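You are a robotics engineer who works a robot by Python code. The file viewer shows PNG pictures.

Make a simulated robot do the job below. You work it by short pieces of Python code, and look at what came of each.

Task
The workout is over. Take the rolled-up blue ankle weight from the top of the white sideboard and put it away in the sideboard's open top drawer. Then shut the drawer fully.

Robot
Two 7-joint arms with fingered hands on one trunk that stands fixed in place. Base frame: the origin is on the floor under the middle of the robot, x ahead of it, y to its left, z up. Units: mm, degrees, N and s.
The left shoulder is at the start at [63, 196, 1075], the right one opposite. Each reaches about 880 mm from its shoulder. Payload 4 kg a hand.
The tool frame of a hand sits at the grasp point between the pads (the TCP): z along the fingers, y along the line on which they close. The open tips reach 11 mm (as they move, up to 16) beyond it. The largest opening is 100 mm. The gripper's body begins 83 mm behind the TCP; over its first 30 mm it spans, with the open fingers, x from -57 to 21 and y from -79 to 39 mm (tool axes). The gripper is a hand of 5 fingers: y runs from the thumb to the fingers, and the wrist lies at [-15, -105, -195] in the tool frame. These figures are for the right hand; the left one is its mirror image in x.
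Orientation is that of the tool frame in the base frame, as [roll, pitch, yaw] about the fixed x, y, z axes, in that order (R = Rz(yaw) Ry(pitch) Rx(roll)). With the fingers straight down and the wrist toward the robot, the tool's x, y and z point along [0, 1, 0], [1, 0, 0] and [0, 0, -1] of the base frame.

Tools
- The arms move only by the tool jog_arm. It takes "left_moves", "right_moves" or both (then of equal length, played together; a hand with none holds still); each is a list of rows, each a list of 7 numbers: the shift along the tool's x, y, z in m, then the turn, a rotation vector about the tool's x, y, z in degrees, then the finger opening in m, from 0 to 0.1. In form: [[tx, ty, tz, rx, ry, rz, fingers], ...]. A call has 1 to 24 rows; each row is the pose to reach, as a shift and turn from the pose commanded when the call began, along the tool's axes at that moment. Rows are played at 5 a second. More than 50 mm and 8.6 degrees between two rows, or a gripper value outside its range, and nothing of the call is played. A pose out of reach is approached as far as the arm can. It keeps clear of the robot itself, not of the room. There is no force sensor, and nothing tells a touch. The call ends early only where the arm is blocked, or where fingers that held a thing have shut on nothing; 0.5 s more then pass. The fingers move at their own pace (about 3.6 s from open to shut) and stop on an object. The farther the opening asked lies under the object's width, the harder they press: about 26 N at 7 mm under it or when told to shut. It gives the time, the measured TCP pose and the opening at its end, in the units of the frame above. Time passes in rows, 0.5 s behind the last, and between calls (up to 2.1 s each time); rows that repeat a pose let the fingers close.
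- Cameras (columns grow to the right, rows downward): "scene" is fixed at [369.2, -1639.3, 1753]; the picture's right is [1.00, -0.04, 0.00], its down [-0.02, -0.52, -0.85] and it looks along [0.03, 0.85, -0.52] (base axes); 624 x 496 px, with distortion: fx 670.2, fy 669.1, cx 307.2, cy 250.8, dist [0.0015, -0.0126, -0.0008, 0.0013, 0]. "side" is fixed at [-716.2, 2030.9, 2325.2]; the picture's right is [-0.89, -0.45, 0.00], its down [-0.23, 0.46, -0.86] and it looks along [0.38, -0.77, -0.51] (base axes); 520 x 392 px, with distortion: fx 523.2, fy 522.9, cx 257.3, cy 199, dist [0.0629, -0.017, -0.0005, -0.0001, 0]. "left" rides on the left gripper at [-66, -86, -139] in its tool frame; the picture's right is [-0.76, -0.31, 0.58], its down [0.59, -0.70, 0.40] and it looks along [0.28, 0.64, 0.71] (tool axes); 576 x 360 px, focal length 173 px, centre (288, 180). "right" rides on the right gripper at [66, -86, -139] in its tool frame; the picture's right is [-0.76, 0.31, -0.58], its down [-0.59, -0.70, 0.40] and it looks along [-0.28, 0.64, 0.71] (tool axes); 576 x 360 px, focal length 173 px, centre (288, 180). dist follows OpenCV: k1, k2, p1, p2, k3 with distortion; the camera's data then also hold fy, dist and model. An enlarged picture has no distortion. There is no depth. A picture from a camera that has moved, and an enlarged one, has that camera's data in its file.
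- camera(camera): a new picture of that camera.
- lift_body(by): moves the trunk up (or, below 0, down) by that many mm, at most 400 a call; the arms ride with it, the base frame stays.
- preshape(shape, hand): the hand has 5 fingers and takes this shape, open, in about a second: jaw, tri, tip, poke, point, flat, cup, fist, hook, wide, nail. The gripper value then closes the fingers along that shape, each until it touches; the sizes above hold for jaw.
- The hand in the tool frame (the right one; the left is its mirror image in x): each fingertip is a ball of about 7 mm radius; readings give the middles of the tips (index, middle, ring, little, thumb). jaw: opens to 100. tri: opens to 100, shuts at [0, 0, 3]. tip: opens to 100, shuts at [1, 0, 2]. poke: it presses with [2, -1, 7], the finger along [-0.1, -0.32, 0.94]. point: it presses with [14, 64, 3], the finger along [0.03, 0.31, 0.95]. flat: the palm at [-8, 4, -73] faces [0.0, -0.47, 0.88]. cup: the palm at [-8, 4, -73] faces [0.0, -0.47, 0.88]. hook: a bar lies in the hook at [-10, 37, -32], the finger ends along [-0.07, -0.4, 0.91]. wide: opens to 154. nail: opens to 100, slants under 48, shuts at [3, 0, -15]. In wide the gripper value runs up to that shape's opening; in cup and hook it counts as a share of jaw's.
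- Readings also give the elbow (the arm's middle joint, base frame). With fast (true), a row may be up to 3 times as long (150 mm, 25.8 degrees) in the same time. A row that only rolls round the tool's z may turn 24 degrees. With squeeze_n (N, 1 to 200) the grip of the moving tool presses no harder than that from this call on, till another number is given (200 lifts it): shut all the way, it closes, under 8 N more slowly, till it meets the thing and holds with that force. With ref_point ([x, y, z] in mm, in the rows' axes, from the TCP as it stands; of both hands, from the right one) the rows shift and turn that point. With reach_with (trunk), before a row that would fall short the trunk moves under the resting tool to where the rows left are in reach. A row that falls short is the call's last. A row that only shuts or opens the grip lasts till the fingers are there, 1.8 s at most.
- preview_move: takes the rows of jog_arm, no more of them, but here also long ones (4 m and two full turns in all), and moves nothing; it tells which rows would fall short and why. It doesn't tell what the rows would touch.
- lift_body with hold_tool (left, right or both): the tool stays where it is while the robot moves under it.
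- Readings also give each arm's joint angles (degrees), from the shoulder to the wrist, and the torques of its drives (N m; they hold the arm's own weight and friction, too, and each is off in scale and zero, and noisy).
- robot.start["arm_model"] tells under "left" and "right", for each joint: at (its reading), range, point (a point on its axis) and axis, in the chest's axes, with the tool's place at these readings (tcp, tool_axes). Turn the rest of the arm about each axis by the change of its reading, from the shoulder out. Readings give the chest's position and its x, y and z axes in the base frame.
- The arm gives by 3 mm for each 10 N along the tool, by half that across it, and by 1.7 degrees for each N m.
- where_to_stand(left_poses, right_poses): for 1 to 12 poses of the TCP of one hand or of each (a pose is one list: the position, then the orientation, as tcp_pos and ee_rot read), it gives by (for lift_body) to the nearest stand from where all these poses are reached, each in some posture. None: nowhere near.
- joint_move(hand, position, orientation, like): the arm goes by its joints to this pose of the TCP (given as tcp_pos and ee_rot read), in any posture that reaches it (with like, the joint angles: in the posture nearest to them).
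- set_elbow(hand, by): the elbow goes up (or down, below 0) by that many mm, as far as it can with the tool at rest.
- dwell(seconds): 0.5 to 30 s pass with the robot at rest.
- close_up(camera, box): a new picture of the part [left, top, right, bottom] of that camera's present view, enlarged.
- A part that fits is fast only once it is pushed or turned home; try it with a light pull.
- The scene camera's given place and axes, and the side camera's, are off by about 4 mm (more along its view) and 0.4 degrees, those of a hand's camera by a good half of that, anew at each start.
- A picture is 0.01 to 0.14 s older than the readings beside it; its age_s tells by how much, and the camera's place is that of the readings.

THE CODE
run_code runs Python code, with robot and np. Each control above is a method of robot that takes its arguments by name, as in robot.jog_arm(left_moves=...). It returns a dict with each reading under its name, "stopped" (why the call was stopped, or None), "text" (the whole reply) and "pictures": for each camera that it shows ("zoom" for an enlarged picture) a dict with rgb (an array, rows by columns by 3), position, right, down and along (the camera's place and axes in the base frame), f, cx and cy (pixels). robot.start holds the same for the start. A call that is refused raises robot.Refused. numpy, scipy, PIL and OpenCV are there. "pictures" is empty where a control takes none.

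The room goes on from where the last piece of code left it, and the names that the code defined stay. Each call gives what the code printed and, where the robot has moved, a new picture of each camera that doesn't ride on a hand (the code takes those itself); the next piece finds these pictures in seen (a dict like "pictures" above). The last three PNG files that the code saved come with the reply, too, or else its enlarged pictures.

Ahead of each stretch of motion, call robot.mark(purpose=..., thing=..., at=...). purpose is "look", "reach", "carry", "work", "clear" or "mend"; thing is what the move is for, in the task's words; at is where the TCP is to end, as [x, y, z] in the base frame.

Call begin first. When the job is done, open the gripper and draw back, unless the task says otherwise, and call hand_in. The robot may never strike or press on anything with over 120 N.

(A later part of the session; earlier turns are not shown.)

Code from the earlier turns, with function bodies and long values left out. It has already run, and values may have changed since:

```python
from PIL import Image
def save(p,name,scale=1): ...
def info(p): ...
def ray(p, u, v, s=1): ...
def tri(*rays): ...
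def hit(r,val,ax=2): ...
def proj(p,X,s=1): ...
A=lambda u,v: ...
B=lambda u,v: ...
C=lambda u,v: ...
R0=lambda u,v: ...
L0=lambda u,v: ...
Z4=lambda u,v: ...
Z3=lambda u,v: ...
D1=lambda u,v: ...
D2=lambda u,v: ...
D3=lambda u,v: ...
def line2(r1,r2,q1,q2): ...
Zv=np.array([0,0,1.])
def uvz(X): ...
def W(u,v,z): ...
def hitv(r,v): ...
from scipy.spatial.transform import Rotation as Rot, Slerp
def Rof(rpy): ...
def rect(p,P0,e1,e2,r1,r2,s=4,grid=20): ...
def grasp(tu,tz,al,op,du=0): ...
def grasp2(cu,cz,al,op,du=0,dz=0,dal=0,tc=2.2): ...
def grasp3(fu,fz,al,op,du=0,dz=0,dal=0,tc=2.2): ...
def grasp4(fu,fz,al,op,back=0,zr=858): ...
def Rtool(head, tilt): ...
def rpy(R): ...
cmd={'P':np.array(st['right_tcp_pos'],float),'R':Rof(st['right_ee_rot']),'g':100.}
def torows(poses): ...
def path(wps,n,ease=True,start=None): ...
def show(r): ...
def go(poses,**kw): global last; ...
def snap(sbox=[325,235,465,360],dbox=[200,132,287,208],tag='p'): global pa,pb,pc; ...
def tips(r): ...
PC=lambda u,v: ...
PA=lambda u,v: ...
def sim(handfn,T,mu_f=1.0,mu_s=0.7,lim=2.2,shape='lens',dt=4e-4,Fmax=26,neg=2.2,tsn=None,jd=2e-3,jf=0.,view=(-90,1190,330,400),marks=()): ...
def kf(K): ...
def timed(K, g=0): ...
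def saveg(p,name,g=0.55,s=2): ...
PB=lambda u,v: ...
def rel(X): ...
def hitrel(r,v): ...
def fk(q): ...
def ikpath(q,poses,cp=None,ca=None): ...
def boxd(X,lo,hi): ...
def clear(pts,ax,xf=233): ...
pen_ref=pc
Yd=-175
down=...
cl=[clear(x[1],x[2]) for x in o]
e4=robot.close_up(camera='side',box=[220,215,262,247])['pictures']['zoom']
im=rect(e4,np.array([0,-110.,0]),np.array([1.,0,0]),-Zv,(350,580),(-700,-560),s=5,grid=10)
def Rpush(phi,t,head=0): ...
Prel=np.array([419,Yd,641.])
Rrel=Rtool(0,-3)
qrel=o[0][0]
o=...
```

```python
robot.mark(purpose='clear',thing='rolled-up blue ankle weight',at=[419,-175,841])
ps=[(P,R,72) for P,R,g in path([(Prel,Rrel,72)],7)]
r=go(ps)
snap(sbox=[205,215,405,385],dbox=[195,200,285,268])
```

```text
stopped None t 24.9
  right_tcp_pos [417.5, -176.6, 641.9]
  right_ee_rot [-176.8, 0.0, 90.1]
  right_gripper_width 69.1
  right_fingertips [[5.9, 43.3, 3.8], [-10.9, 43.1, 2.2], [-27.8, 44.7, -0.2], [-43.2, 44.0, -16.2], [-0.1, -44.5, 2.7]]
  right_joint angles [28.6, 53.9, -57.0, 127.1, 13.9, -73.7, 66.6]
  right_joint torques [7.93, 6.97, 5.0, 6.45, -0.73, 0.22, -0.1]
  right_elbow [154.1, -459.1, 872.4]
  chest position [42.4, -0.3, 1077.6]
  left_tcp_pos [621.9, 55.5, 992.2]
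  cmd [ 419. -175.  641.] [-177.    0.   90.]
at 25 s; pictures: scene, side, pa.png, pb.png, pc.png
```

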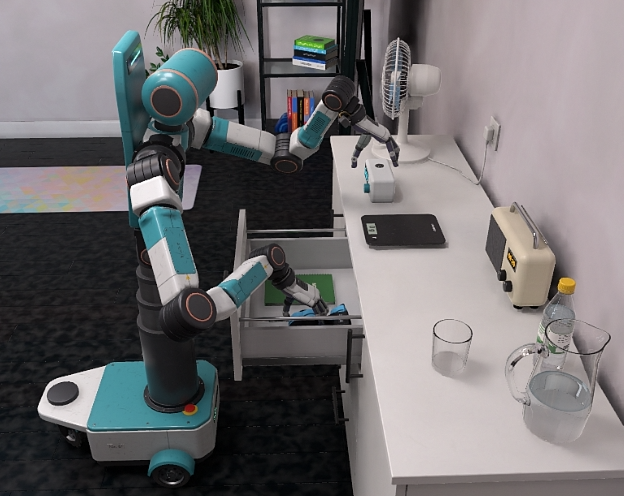

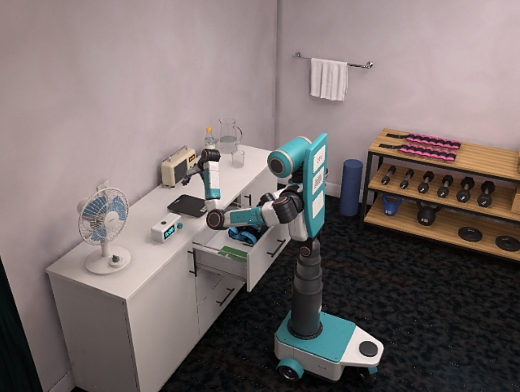

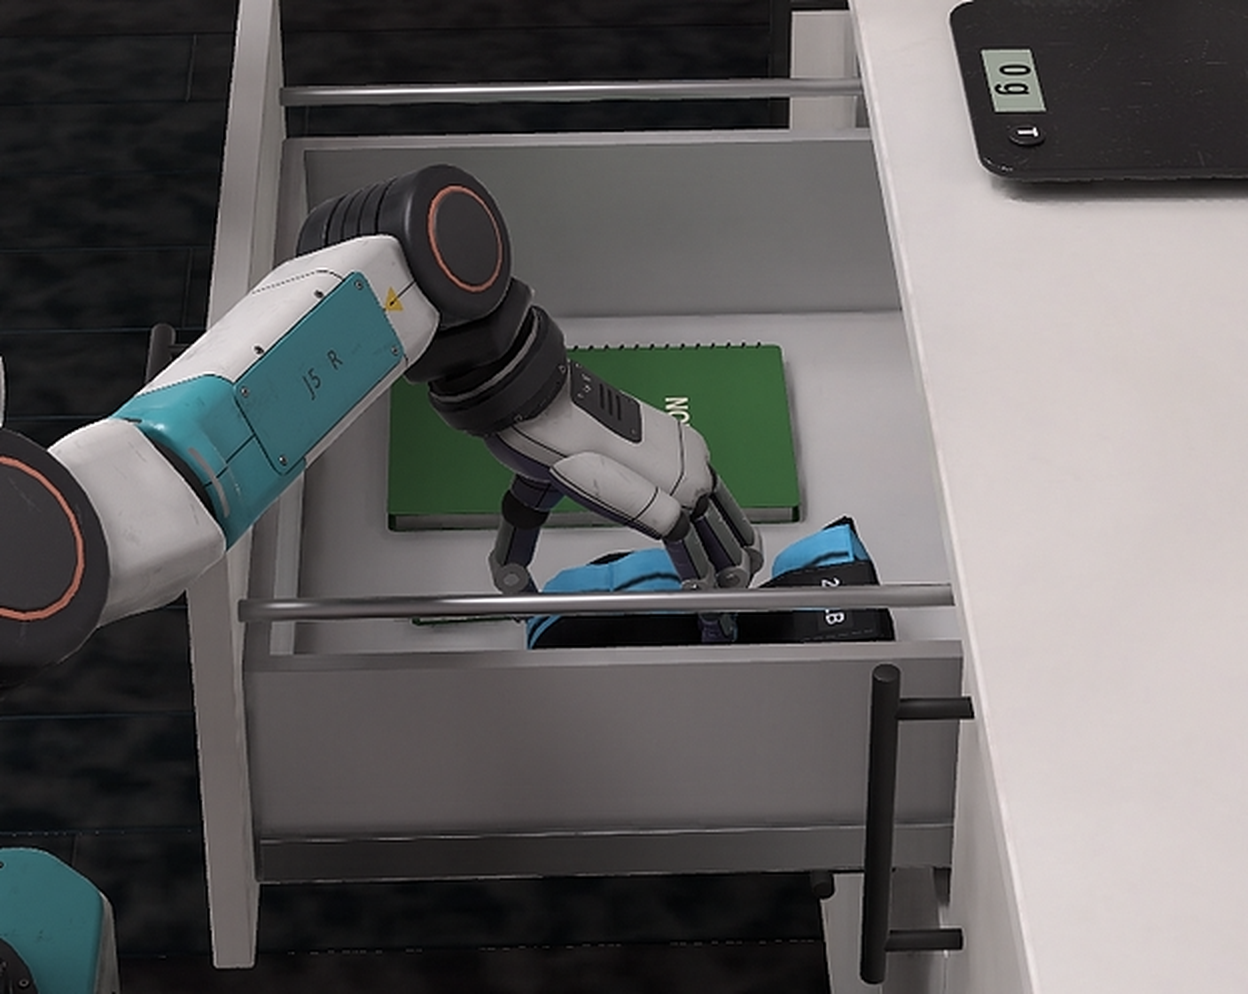

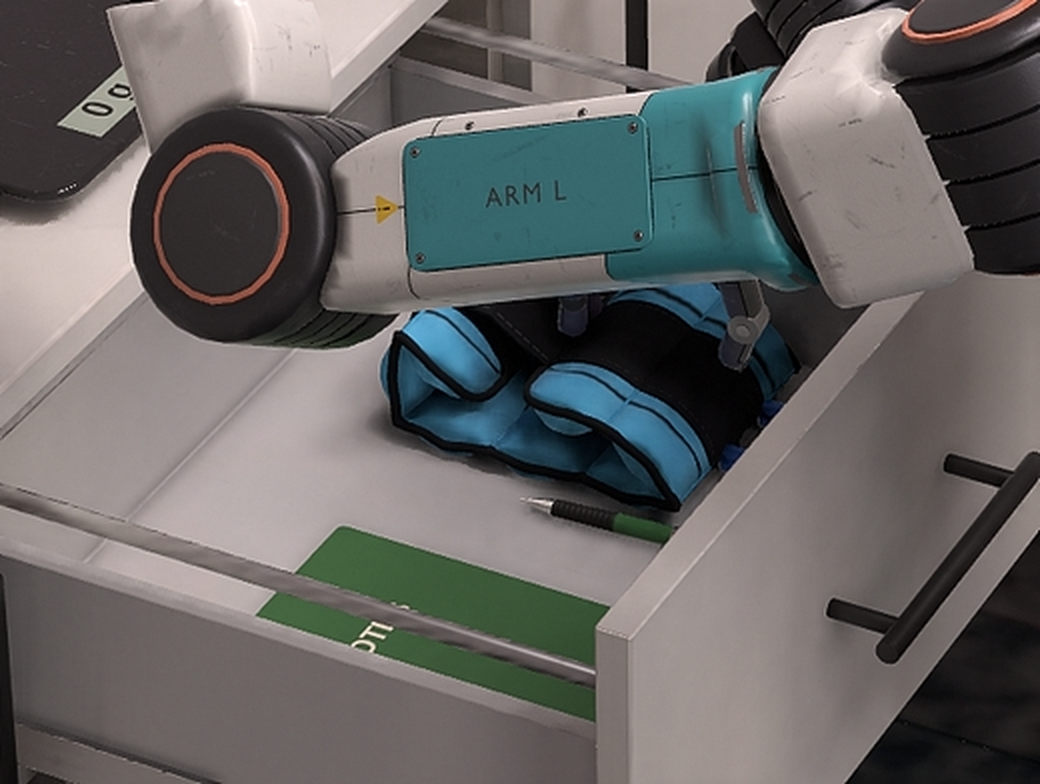

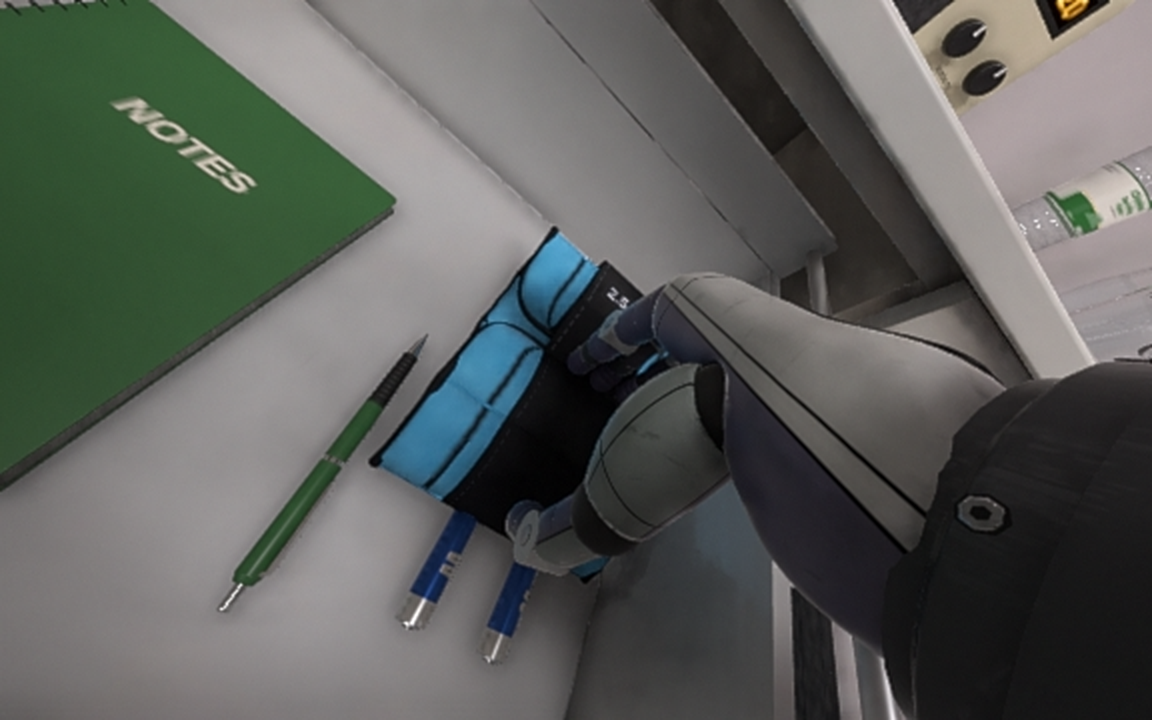

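```python
print([hit(PC(*uv),586) for uv in((427,333),(222,609),(411,621),(492,657))],hit(PC(375,461),592))
last=robot.lift_body(by=200);show(last);print(last['chest axes'])
snap(sbox=[195,175,405,385],dbox=[185,195,295,278])
```

```text
[array([445.4, -91.4, 586. ]), array([ 306.2, -101.4,  586. ]), array([ 323.3, -166.5,  586. ]), array([ 322.6, -210.7,  586. ])] [ 371.2 -112.3  592. ]
stopped None t 27.9
  right_tcp_pos [419.4, -176.0, 840.4]
  right_ee_rot [-176.9, 0.0, 90.1]
  right_gripper_width 69.1
  right_fingertips [[5.9, 43.3, 3.8], [-10.9, 43.1, 2.2], [-27.8, 44.7, -0.2], [-43.2, 44.0, -16.2], [-0.1, -44.5, 2.7]]
  right_joint angles [11.0, 41.9, -37.1, 121.1, 14.0, -75.7, 48.7]
  right_joint torques [8.11, 7.03, 5.1, 7.82, -0.53, 0.29, -0.08]
  right_elbow [96.3, -411.9, 1016.9]
  chest position [9.7, 0.7, 1277.6]
  left_tcp_pos [623.9, 56.5, 1191.8]
[[0.9996, -0.0005, -0.0288], [0.0005, 1.0, 0.0001], [0.0288, -0.0001, 0.9996]]
at 28 s; pictures: scene, side, pa.png, pb.png, pc.png
```

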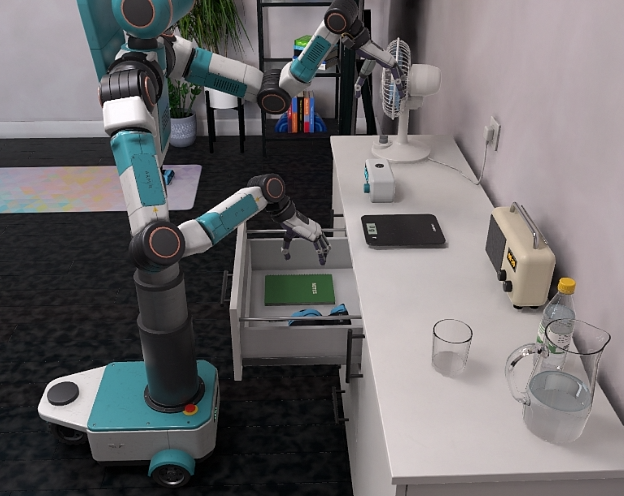

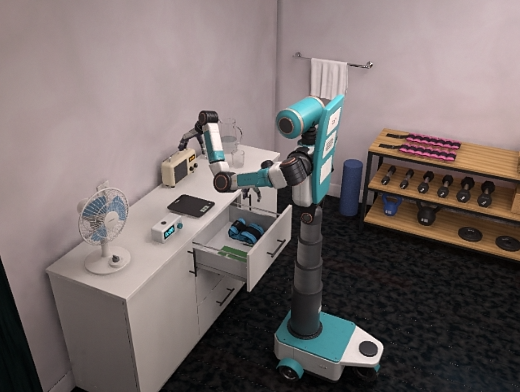

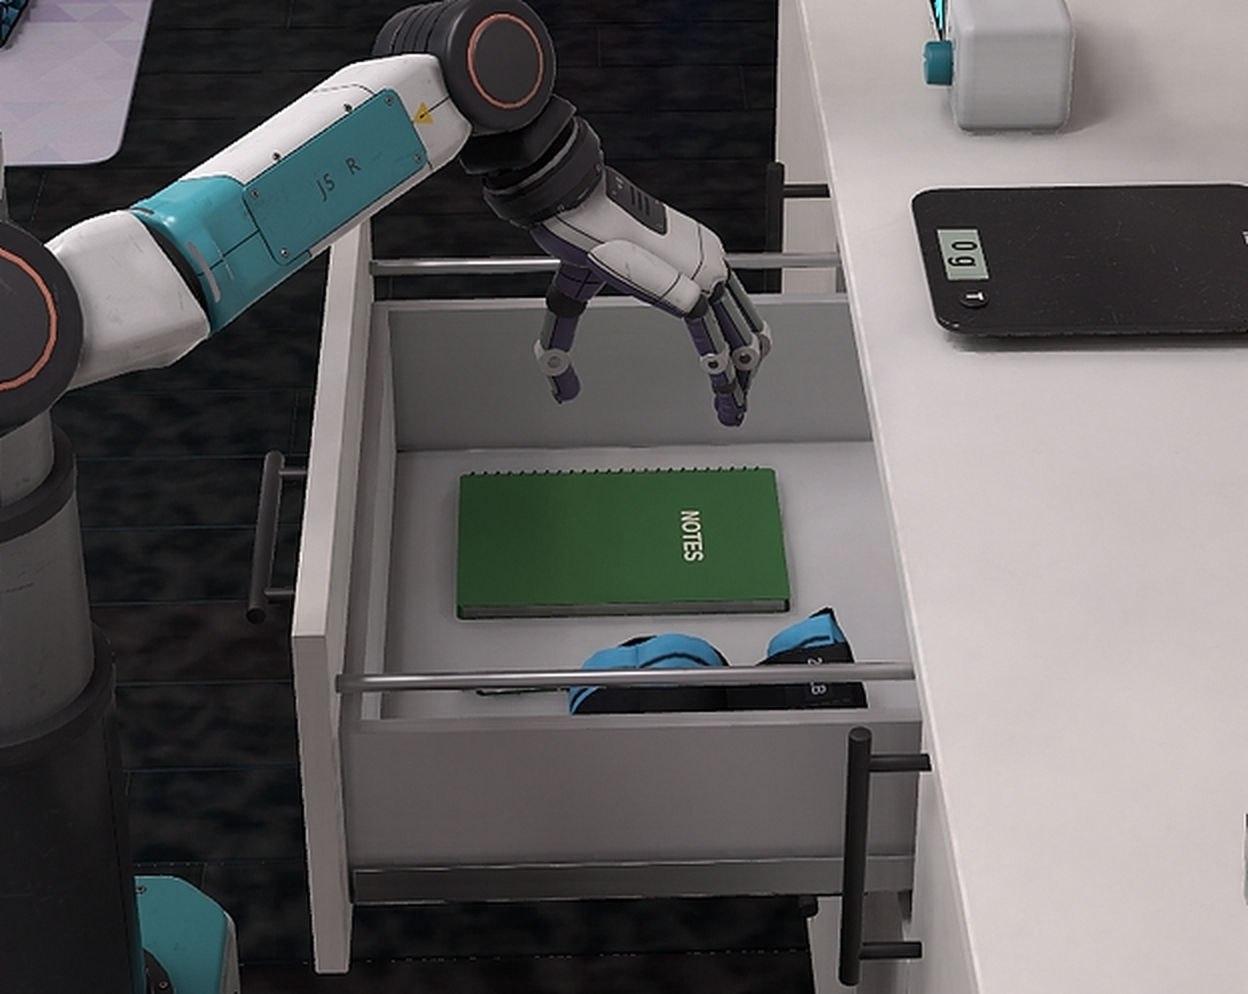

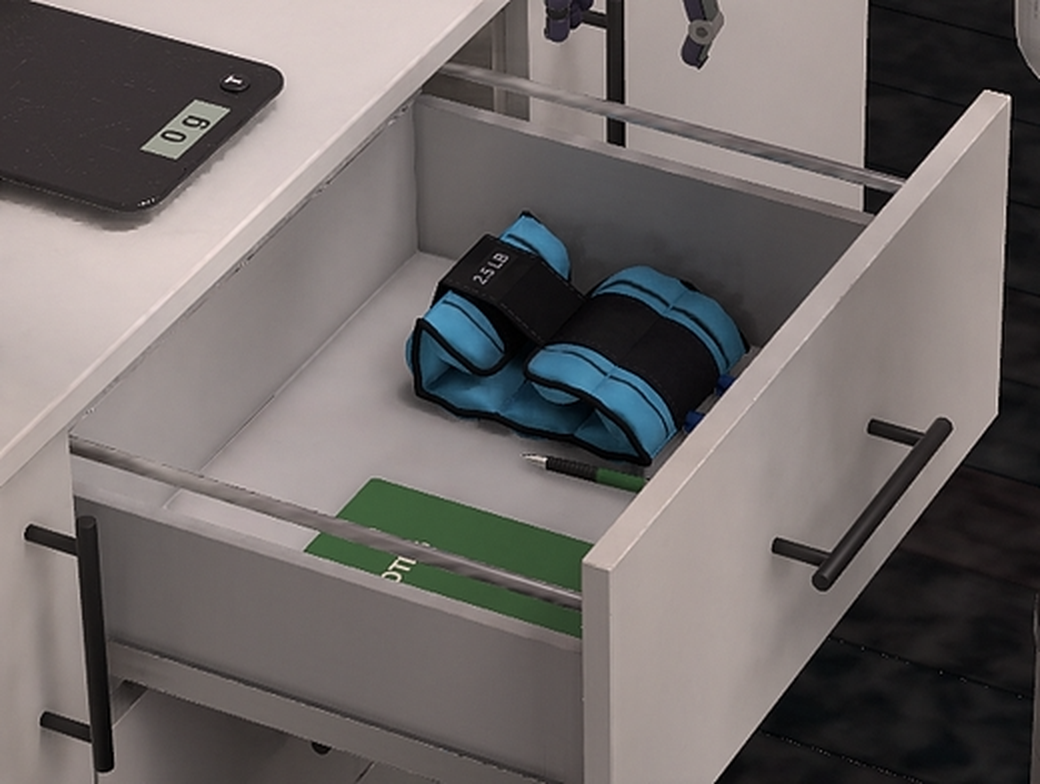

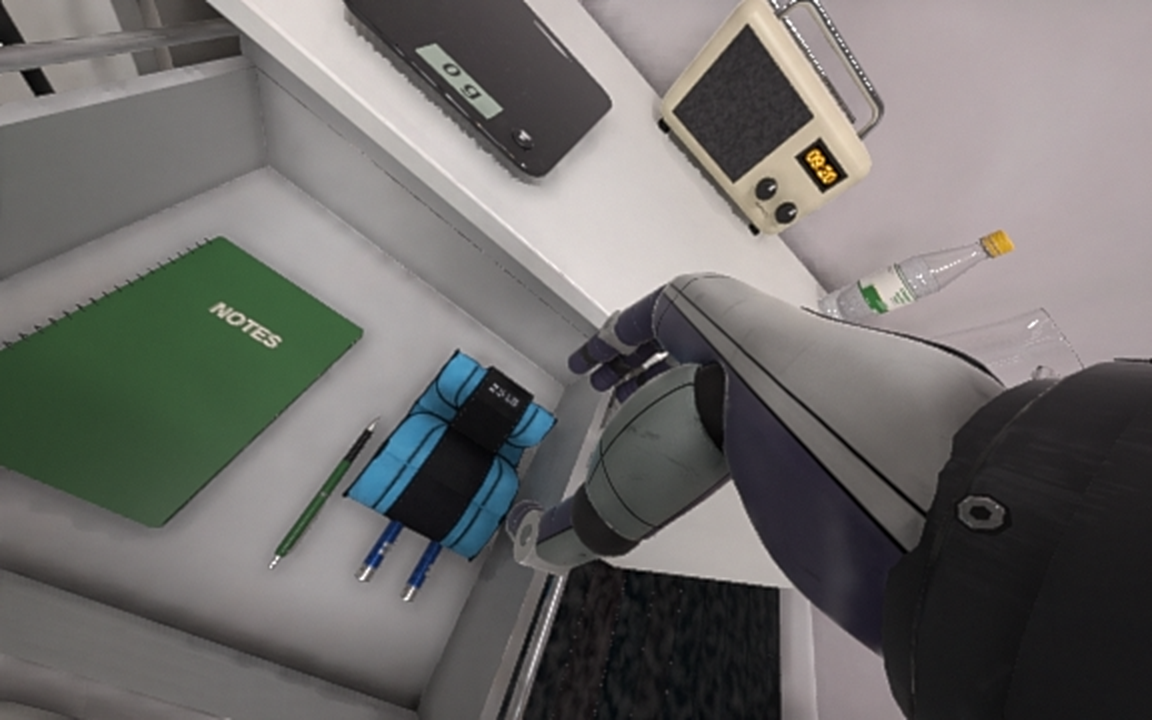

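```python
print('right door handle',tri(PA(860,735),B(598,626)),'left door handle',tri(PA(775,167),PB(85,522)))
print('drawer handle',tri(PA(256,614),PB(944,424)),tri(PA(274,458),PB(821,583)))
print('panel corner',tri(PA(293,635),PB(1010,94)),tri(PA(325,635),PB(987,90)))
print('door foot',hit(PA(930,763),-358,1))
cmd['P']=np.array([419.2,-175.5,840.7])
phi,t,hd,yp=8,34,6,-195
Rp=Rpush(phi,t,hd)
tp=np.array(last['right_fingertips'])
print((tp@Rp.T).round(1), Rp@[0,62,-35])
app=path([(np.array([300,-185,840]),Rpush(phi*.3,t*.3,hd*.3),72),(np.array([180,yp,822.]),Rpush(phi*.7,t*.72,hd*.7),72),(np.array([163,yp,760.]),Rpush(phi,t*.95,hd),72),(np.array([176,yp,715.]),Rp,72)],15)
push=path([(np.array([510,yp,715.]),Rp,72)],10,start=app[-1])
o=ikpath(last['right_joint angles'],app+push)
for (P,R,g),x in zip(app+push,o):
    print(P.round(),x[0].round(),x[1][3].round(),x[1][5].round(),round(x[3],4),'tipclear',boxd(P+tp@R.T,(233,-317,560),(251,214,780)).min().round()-7)
print(robot.preview_move(right_moves=torows(app+push[1:]))['text'])
```

```text
right door handle (array([ 524.3, -361. ,  743.2]), [2.2, 2.2]) left door handle (array([524.5, 260. , 743.1]), [2.4, 2.4])
drawer handle (array([ 194.2, -133.7,  663.1]), [1.6, 1.6]) (array([193.9,  34.3, 662. ]), [1.8, 1.8])
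panel corner (array([ 233.5, -312.3,  778.7]), [1.9, 1.9]) (array([ 249.2, -311.9,  777.7]), [1.1, 1.1])
door foot [ 559.7 -358.   720.2]
[[ 37.2   6.8  22.2]
 [ 37.9 -10.   21.1]
 [ 39.6 -27.1  21.6]
 [ 31.8 -45.   32.1]
 [-35.2   0.  -27.4]] [31.65 -5.57 63.53]
[ 410. -176.  841.] [  9.  43. -37. 123.  12. -75.  50.] [  86. -416. 1019.] [ 312. -192. 1039.] 0.0 tipclear 122.0
[ 395. -177.  841.] [  5.  45. -37. 126.   9. -73.  52.] [  70. -423. 1022.] [ 291. -195. 1036.] 0.0 tipclear 108.0
[ 374. -179.  841.] [  0.  47. -36. 129.   5. -70.  55.] [  48. -433. 1029.] [ 263. -198. 1032.] 0.0 tipclear 90.0
[ 349. -181.  840.] [ -6.  49. -35. 133.  -1. -67.  58.] [  22. -444. 1039.] [ 229. -202. 1026.] 0.0 tipclear 70.0
[ 322. -183.  840.] [-14.  52. -34. 136. -10. -62.  63.] [  -8. -453. 1052.] [ 191. -208. 1018.] 0.0 tipclear 51.0
[ 291. -186.  840.] [-23.  53. -33. 138. -20. -57.  69.] [ -40. -461. 1069.] [ 151. -213. 1010.] 0.0 tipclear 41.0
[ 255. -189.  838.] [-35.  54. -30. 139. -35. -52.  78.] [ -77. -465. 1091.] [ 104. -220.  998.] 0.0 tipclear 41.0
[ 218. -192.  833.] [-46.  53. -27. 137. -52. -46.  88.] [-114. -462. 1112.] [  57. -227.  982.] 0.0 tipclear 58.0
[ 189. -195.  826.] [-54.  51. -25. 134. -70. -42. 101.] [-144. -453. 1127.] [  19. -233.  964.] 0.0 tipclear 53.0
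[ 175. -195.  815.] [-56.  49. -26. 129. -85. -40. 114.] [-157. -444. 1128.] [  -4. -238.  939.] 0.0 tipclear 47.0
[ 166. -195.  786.] [ -53.   47.  -30.  119. -100.  -42.  130.] [-156. -434. 1112.] [ -21. -243.  896.] 0.0 tipclear 29.0
[ 163. -195.  758.] [ -48.   45.  -33.  111. -107.  -45.  138.] [-150. -425. 1093.] [ -28. -245.  861.] 0.0 tipclear 23.0
[ 166. -195.  739.] [ -45.   43.  -35.  106. -111.  -46.  142.] [-144. -417. 1078.] [ -26. -245.  837.] 0.0 tipclear 20.0
[ 172. -195.  724.] [ -42.   42.  -36.  102. -112.  -46.  144.] [-139. -410. 1066.] [ -22. -245.  821.] 0.0 tipclear 15.0
[ 176. -195.  715.] [ -40.   41.  -37.  100. -113.  -46.  145.] [-135. -406. 1060.] [ -18. -244.  812.] 0.0 tipclear 10.0
[ 191. -195.  715.] [ -39.   41.  -36.  100. -111.  -44.  144.] [-130. -405. 1055.] [  -2. -244.  812.] 0.0 tipclear -5.0
[ 219. -195.  715.] [ -37.   40.  -35.  101. -109.  -41.  143.] [-121. -402. 1046.] [  25. -244.  812.] 0.0 tipclear -7.0
[ 255. -195.  715.] [ -33.   39.  -33.  100. -106.  -37.  140.] [-107. -397. 1034.] [  62. -244.  812.] 0.0 tipclear 6.0
[ 298. -195.  715.] [ -28.   37.  -32.   99. -102.  -32.  137.] [ -90. -390. 1019.] [ 104. -244.  812.] 0.0 tipclear 4.0
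[ 343. -195.  715.] [-23.  35. -30.  97. -98. -26. 134.] [ -67. -379. 1002.] [ 149. -244.  812.] 0.0 tipclear 50.0
[ 388. -195.  715.] [-17.  32. -28.  94. -94. -22. 130.] [ -41. -367.  987.] [ 195. -244.  812.] 0.0 tipclear 95.0
[ 431. -195.  715.] [-11.  30. -28.  89. -91. -18. 127.] [ -13. -354.  975.] [ 237. -244.  812.] 0.0 tipclear 138.0
[ 467. -195.  715.] [ -6.  28. -27.  85. -89. -15. 125.] [  14. -344.  967.] [ 274. -244.  812.] 0.0 tipclear 174.0
[ 495. -195.  715.] [ -2.  27. -28.  81. -88. -13. 125.] [  37. -336.  963.] [ 301. -244.  812.] 0.0 tipclear 201.0
[ 510. -195.  715.] [  1.  26. -28.  79. -88. -12. 125.] [  50. -332.  962.] [ 316. -244.  812.] 0.0 tipclear 217.0
every row is in reach
right fingertips at the last pose, as now bent (base frame): [[546.0, -188.0, 739.0], [548.0, -205.0, 736.0], [549.0, -222.0, 737.0], [542.0, -240.0, 748.0], [475.0, -195.0, 689.0]]
at 28 s; pictures: scene, side
```

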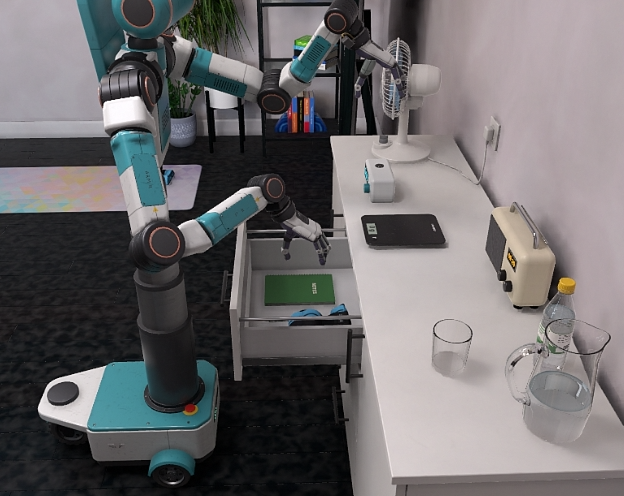

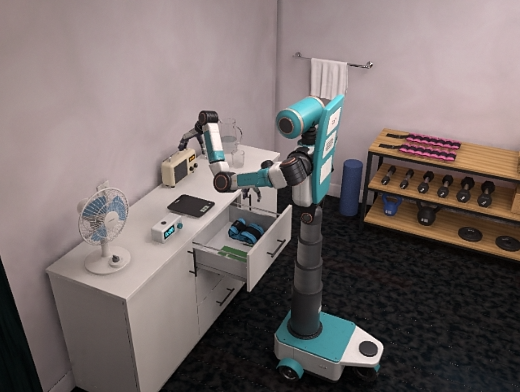

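```python
zp=692.
app=path([(np.array([300,-185,838]),Rpush(phi*.3,t*.3,hd*.3),72),(np.array([184,yp,812.]),Rpush(phi*.7,t*.68,hd*.7),72),(np.array([165,yp,745.]),Rpush(phi,t*.93,hd),72),(np.array([177,yp,zp]),Rp,72)],16)
print([int(boxd(P+tp@R.T,(233,-317,560),(251,214,780)).min()-7) for P,R,g in app])
robot.mark(purpose='reach',thing="sideboard's top drawer",at=[177,yp,zp])
r=go(app)
snap(sbox=[130,215,400,400],dbox=[185,190,325,290])
print(tips(r))
```

```text
[122, 109, 92, 72, 53, 40, 36, 48, 46, 38, 23, 19, 20, 17, 12, 9]
stopped None t 31.6
  right_tcp_pos [177.4, -192.7, 692.0]
  right_ee_rot [145.1, -8.0, 96.3]
  right_gripper_width 69.1
  right_fingertips [[5.9, 43.3, 3.8], [-10.9, 43.1, 2.2], [-27.8, 44.7, -0.2], [-43.2, 44.0, -16.2], [-0.1, -44.5, 2.7]]
  right_joint angles [-37.3, 39.0, -39.2, 94.8, -115.0, -47.3, 148.2]
  right_joint torques [-3.82, 6.23, 1.35, 6.53, -0.44, -0.65, -0.12]
  right_elbow [-129.2, -396.5, 1044.1]
  chest position [9.5, -0.4, 1277.2]
  left_tcp_pos [622.7, 56.3, 1191.7]
  cmd [ 177. -195.  692.] [145.16  -7.96  96.06]
[[ 214.55 -185.75  714.27]
 [ 215.32 -202.57  713.12]
 [ 217.14 -219.61  713.62]
 [ 209.34 -237.6   724.07]
 [ 142.25 -192.81  664.58]]
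at 32 s; pictures: scene, side, pa.png, pb.png, pc.png
```

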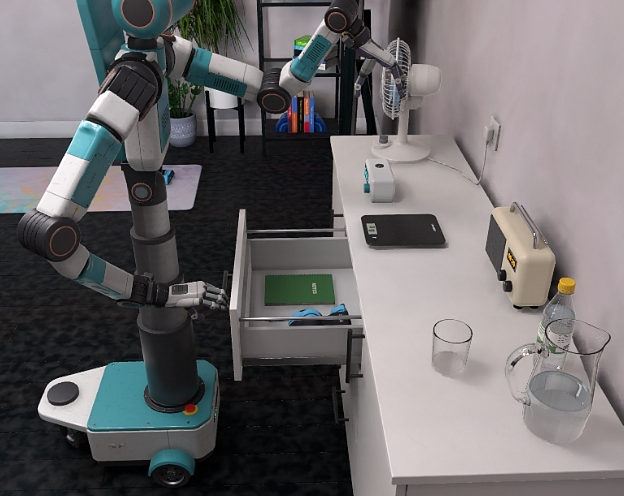

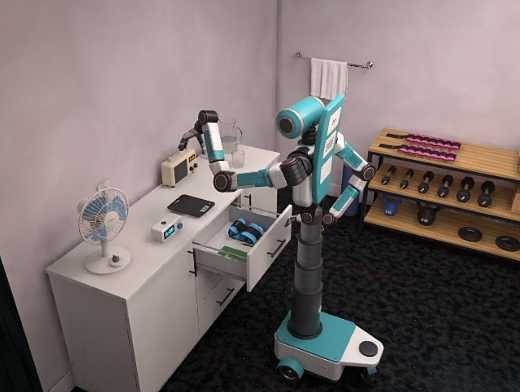

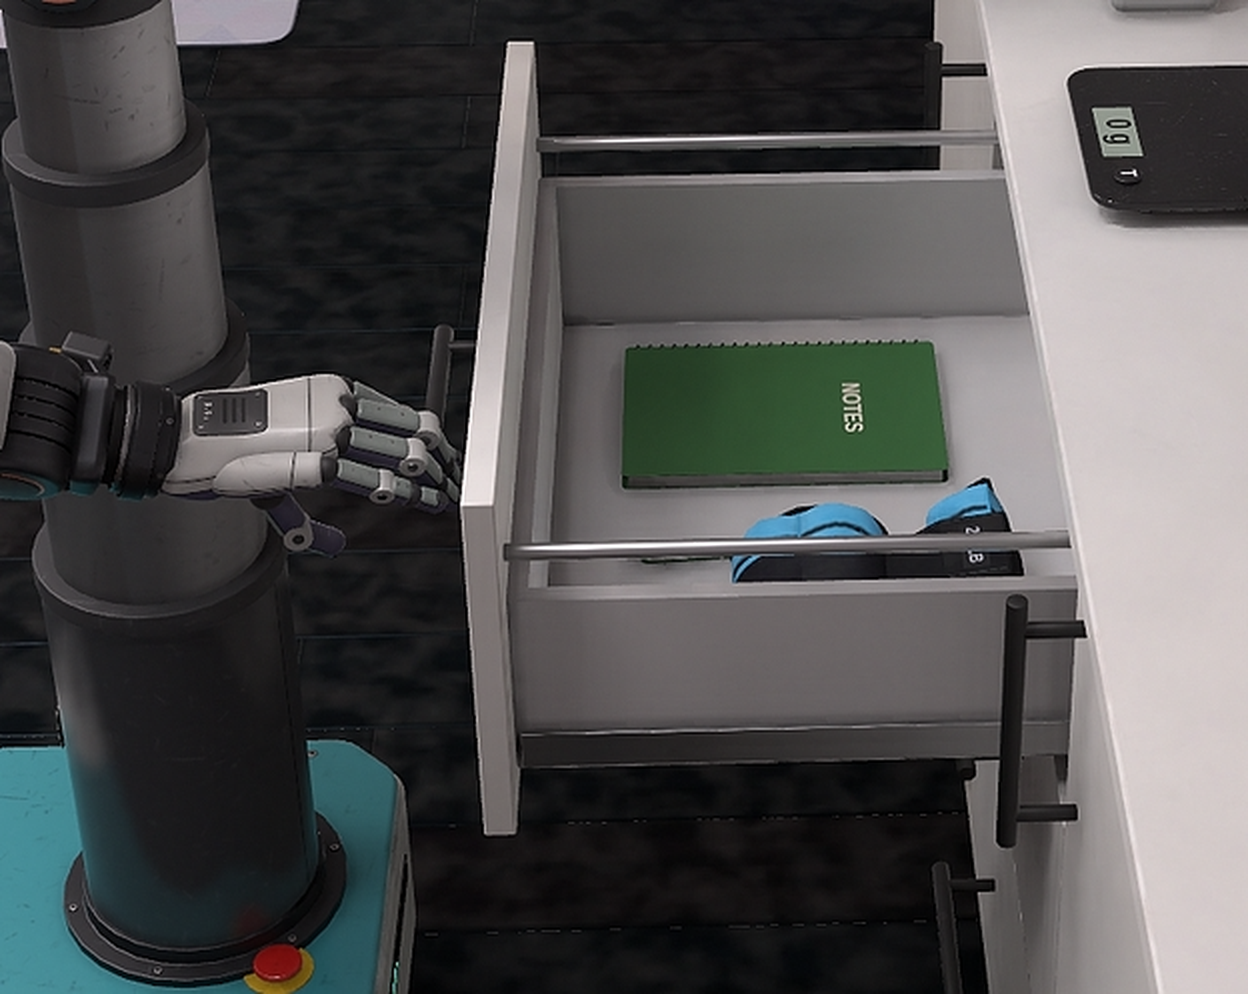

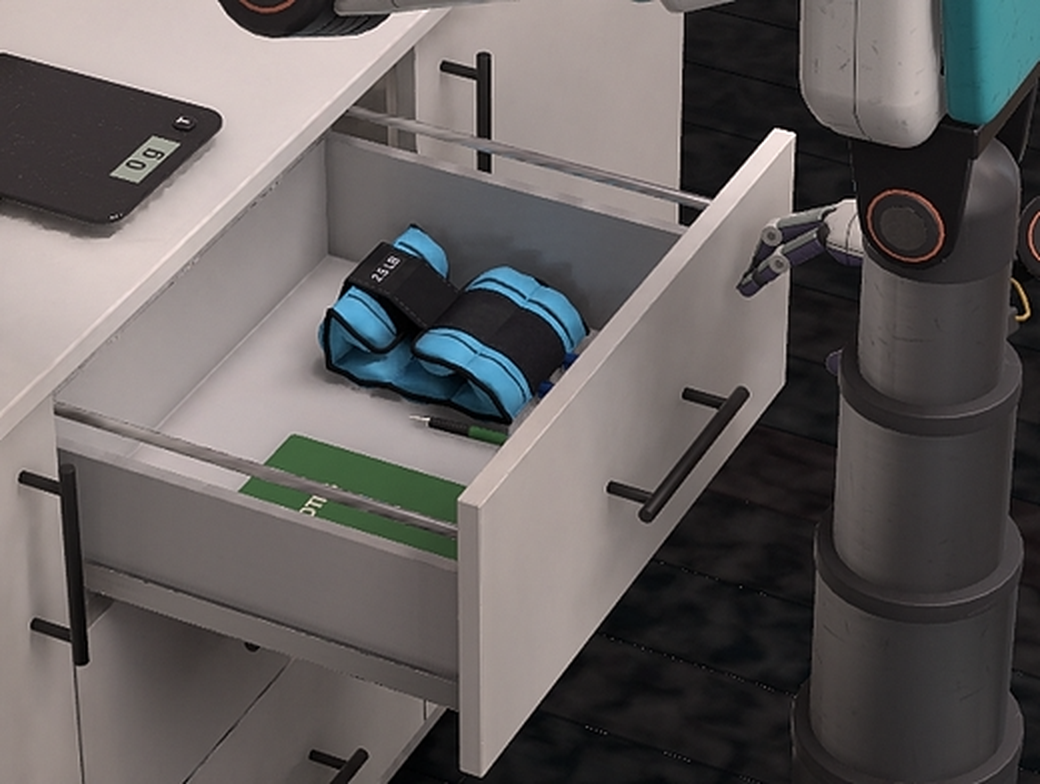

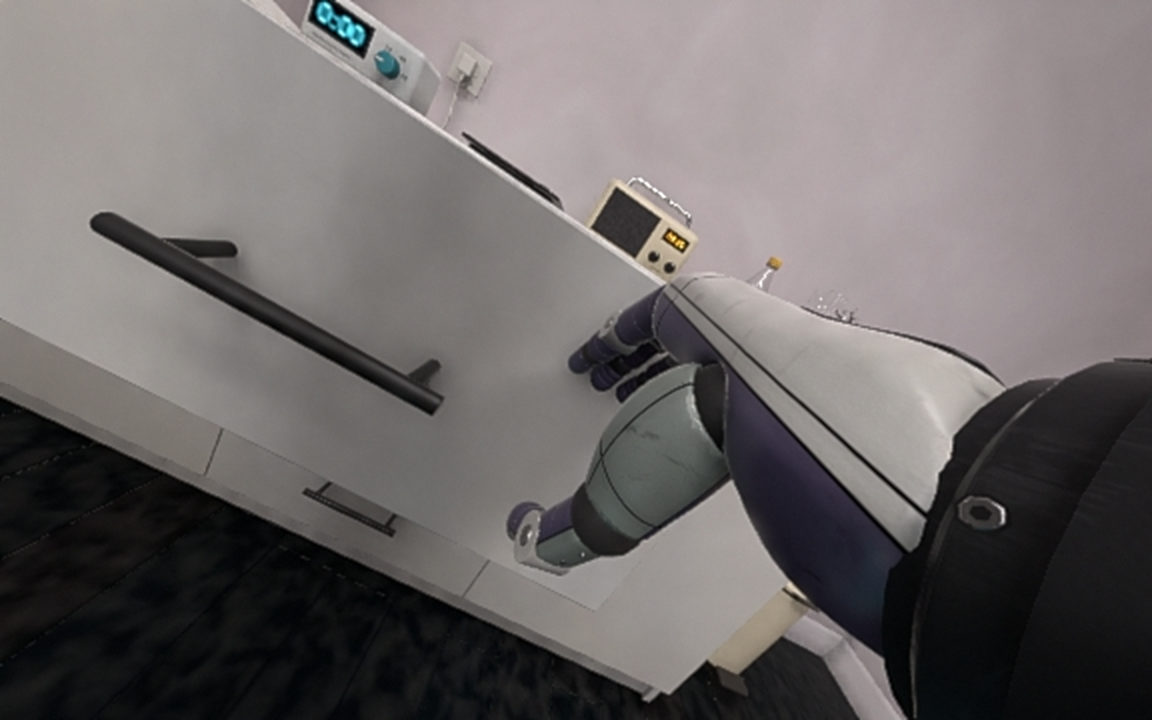

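```python
robot.mark(purpose='work',thing="sideboard's top drawer",at=[517,yp,zp])
s=np.arange(1,25)/24;s=0.93*(3*s**2-2*s**3)+0.07*s
r=go([(np.array([177+(505-177)*k,yp,zp]),Rp,72) for k in s])
snap(sbox=[285,225,389,400],dbox=[180,215,267,300])
print(tips(r))
```

```text
stopped None t 36.8
  right_tcp_pos [504.8, -194.6, 692.6]
  right_ee_rot [145.2, -8.0, 96.2]
  right_gripper_width 71.1
  right_fingertips [[5.9, 43.3, 3.8], [-10.6, 44.4, 4.5], [-27.6, 47.4, 0.6], [-43.2, 44.0, -16.2], [-0.1, -44.5, 2.7]]
  right_joint angles [3.0, 26.8, -33.7, 73.3, -99.5, -16.9, 139.7]
  right_joint torques [6.37, 6.11, 3.62, 7.72, -0.17, -0.57, -0.16]
  right_elbow [60.0, -334.1, 963.1]
  chest position [9.1, -0.7, 1277.3]
  left_tcp_pos [622.8, 56.3, 1191.4]
  cmd [ 505. -195.  692.] [145.16  -7.96  96.06]
[[ 542.   -187.7   714.8 ]
 [ 545.06 -203.82  712.56]
 [ 547.19 -221.21  715.06]
 [ 536.73 -239.54  724.63]
 [ 469.6  -194.66  665.24]]
at 37 s; pictures: scene, side, pa.png, pb.png, pc.png
```

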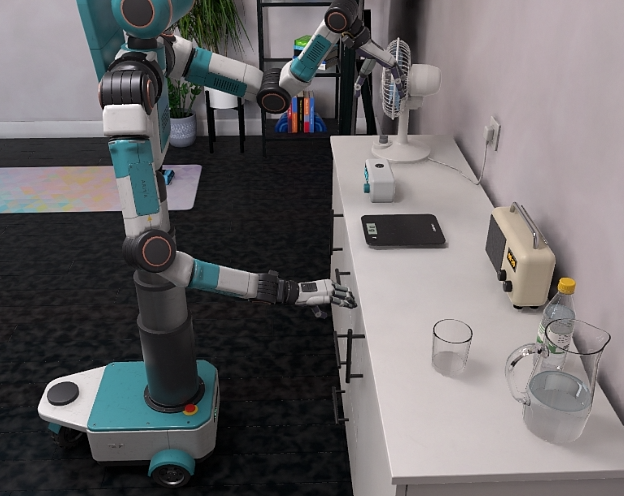

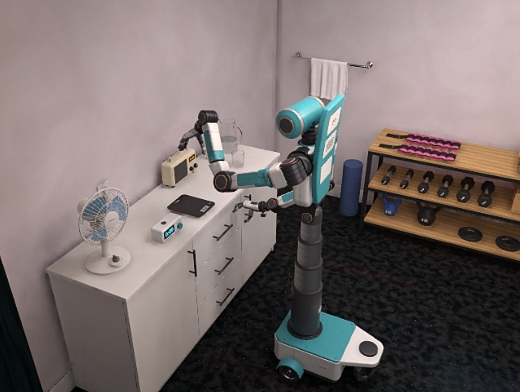

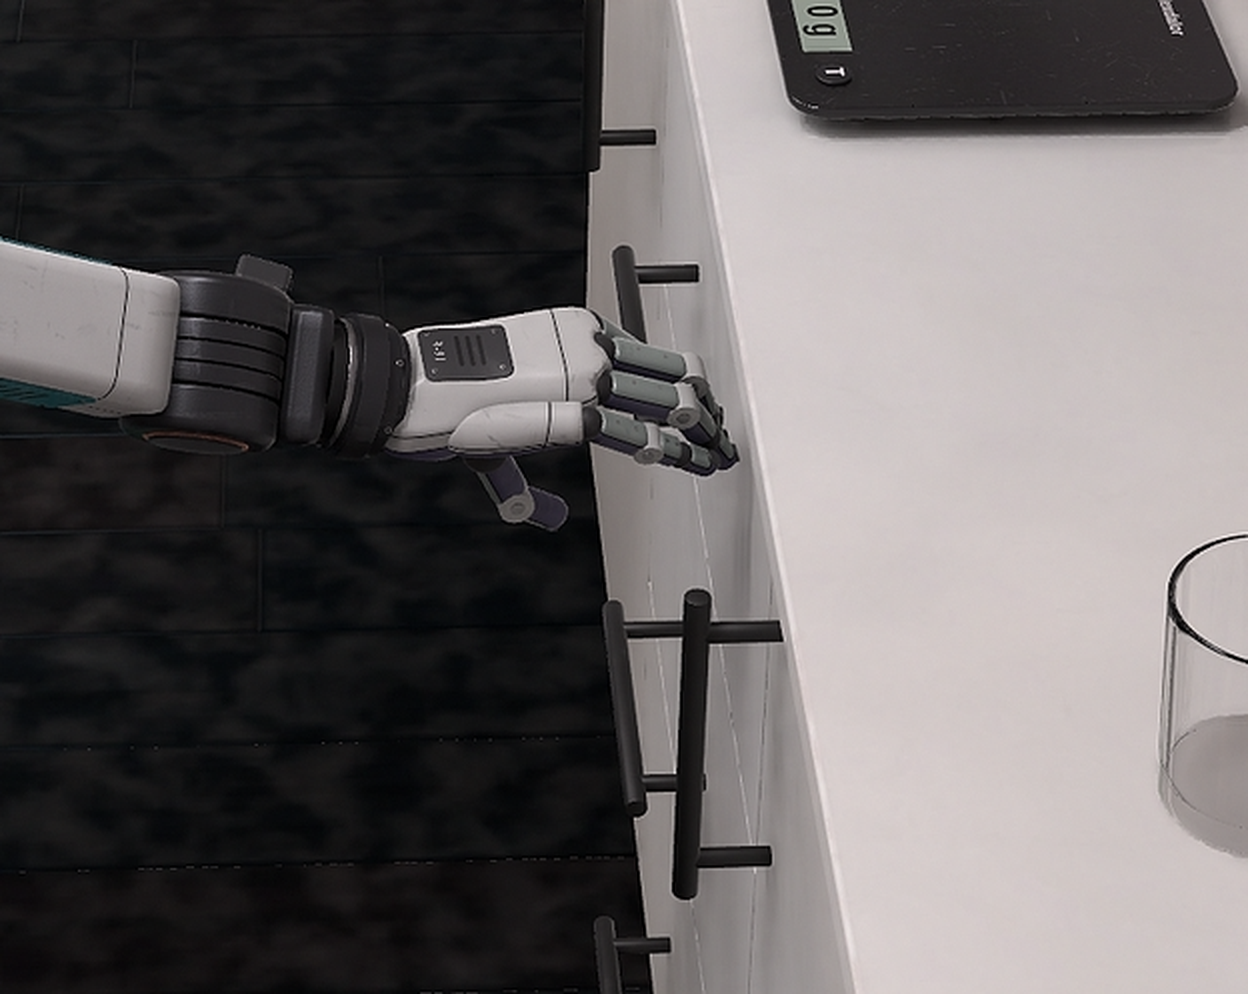

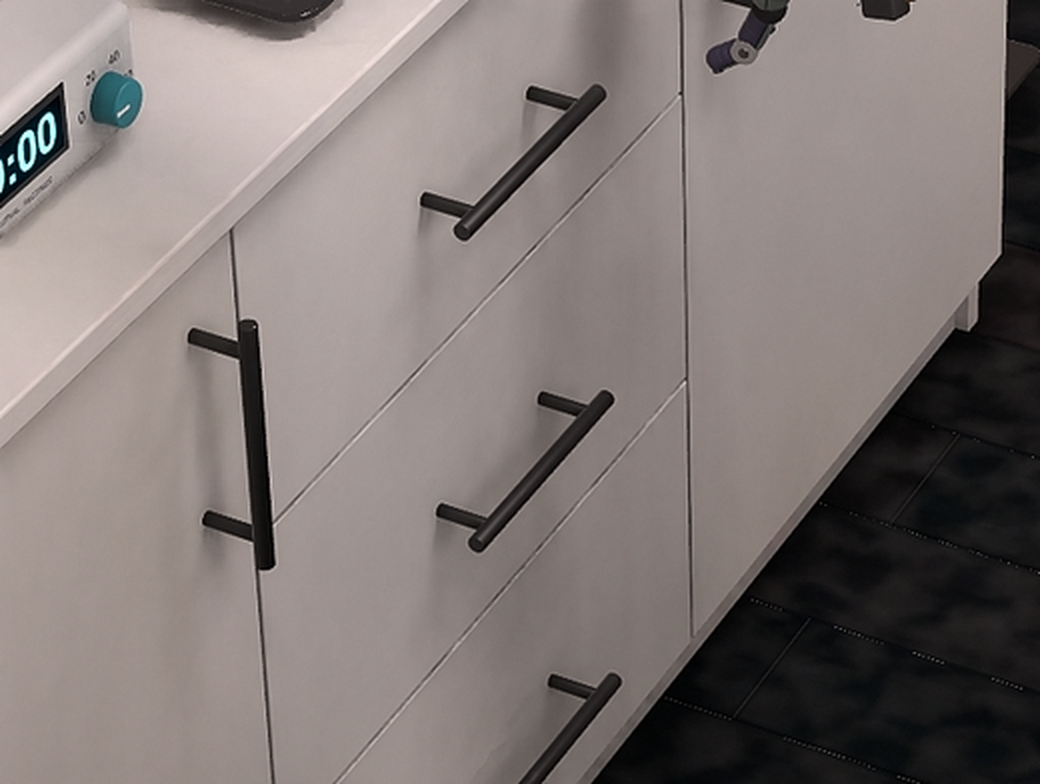

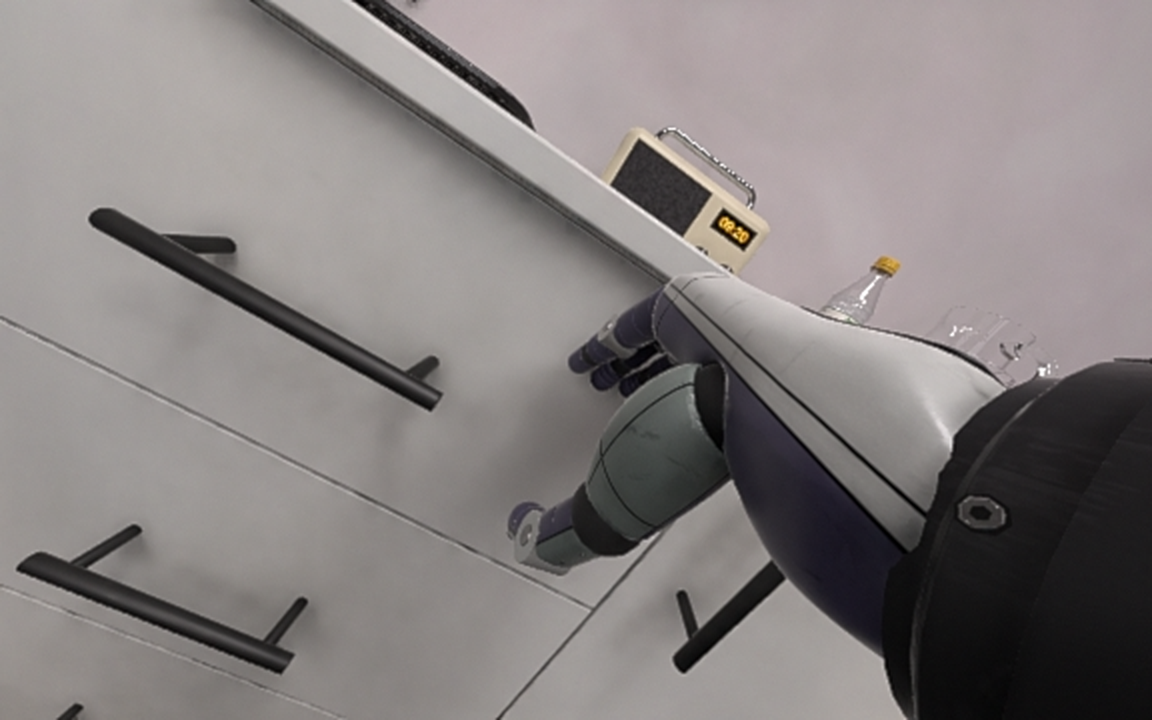

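```python
print('side cam, +y ends',hit(PB(461,232),34,1),hit(PB(476,545),34,1),'-y ends',hit(PB(598,91),-134,1),hit(PB(607,397),-134,1),hit(PB(614,680),-134,1))
print('scene cam, +y ends',hit(PA(623,254),34,1),hit(PA(612,608),34,1),hit(PA(603,923),34,1))
print(tri(PA(623,254),PB(461,232)),tri(PA(612,608),PB(476,545)))
e5=robot.close_up(camera='side',box=[188,232,228,292])['pictures']['zoom'];save(e5,'e5.png',2)
e6=robot.close_up(camera='scene',box=[335,305,375,365])['pictures']['zoom'];save(e6,'e6.png',2)
```

```text
side cam, +y ends [526.5  34.  663.4] [526.6  34.  426.8] -y ends [ 526.6 -134.   663.5] [ 526.7 -134.   426.6] [ 527.8 -134.   189.3]
scene cam, +y ends [522.8  34.  660.6] [522.1  34.  424.2] [521.8  34.  188. ]
(array([524.7,  33.3, 662.2]), [2.2, 2.2]) (array([524.3,  33.5, 426. ]), [2.5, 2.5])
at 37 s; pictures: e5.png, e6.png
```

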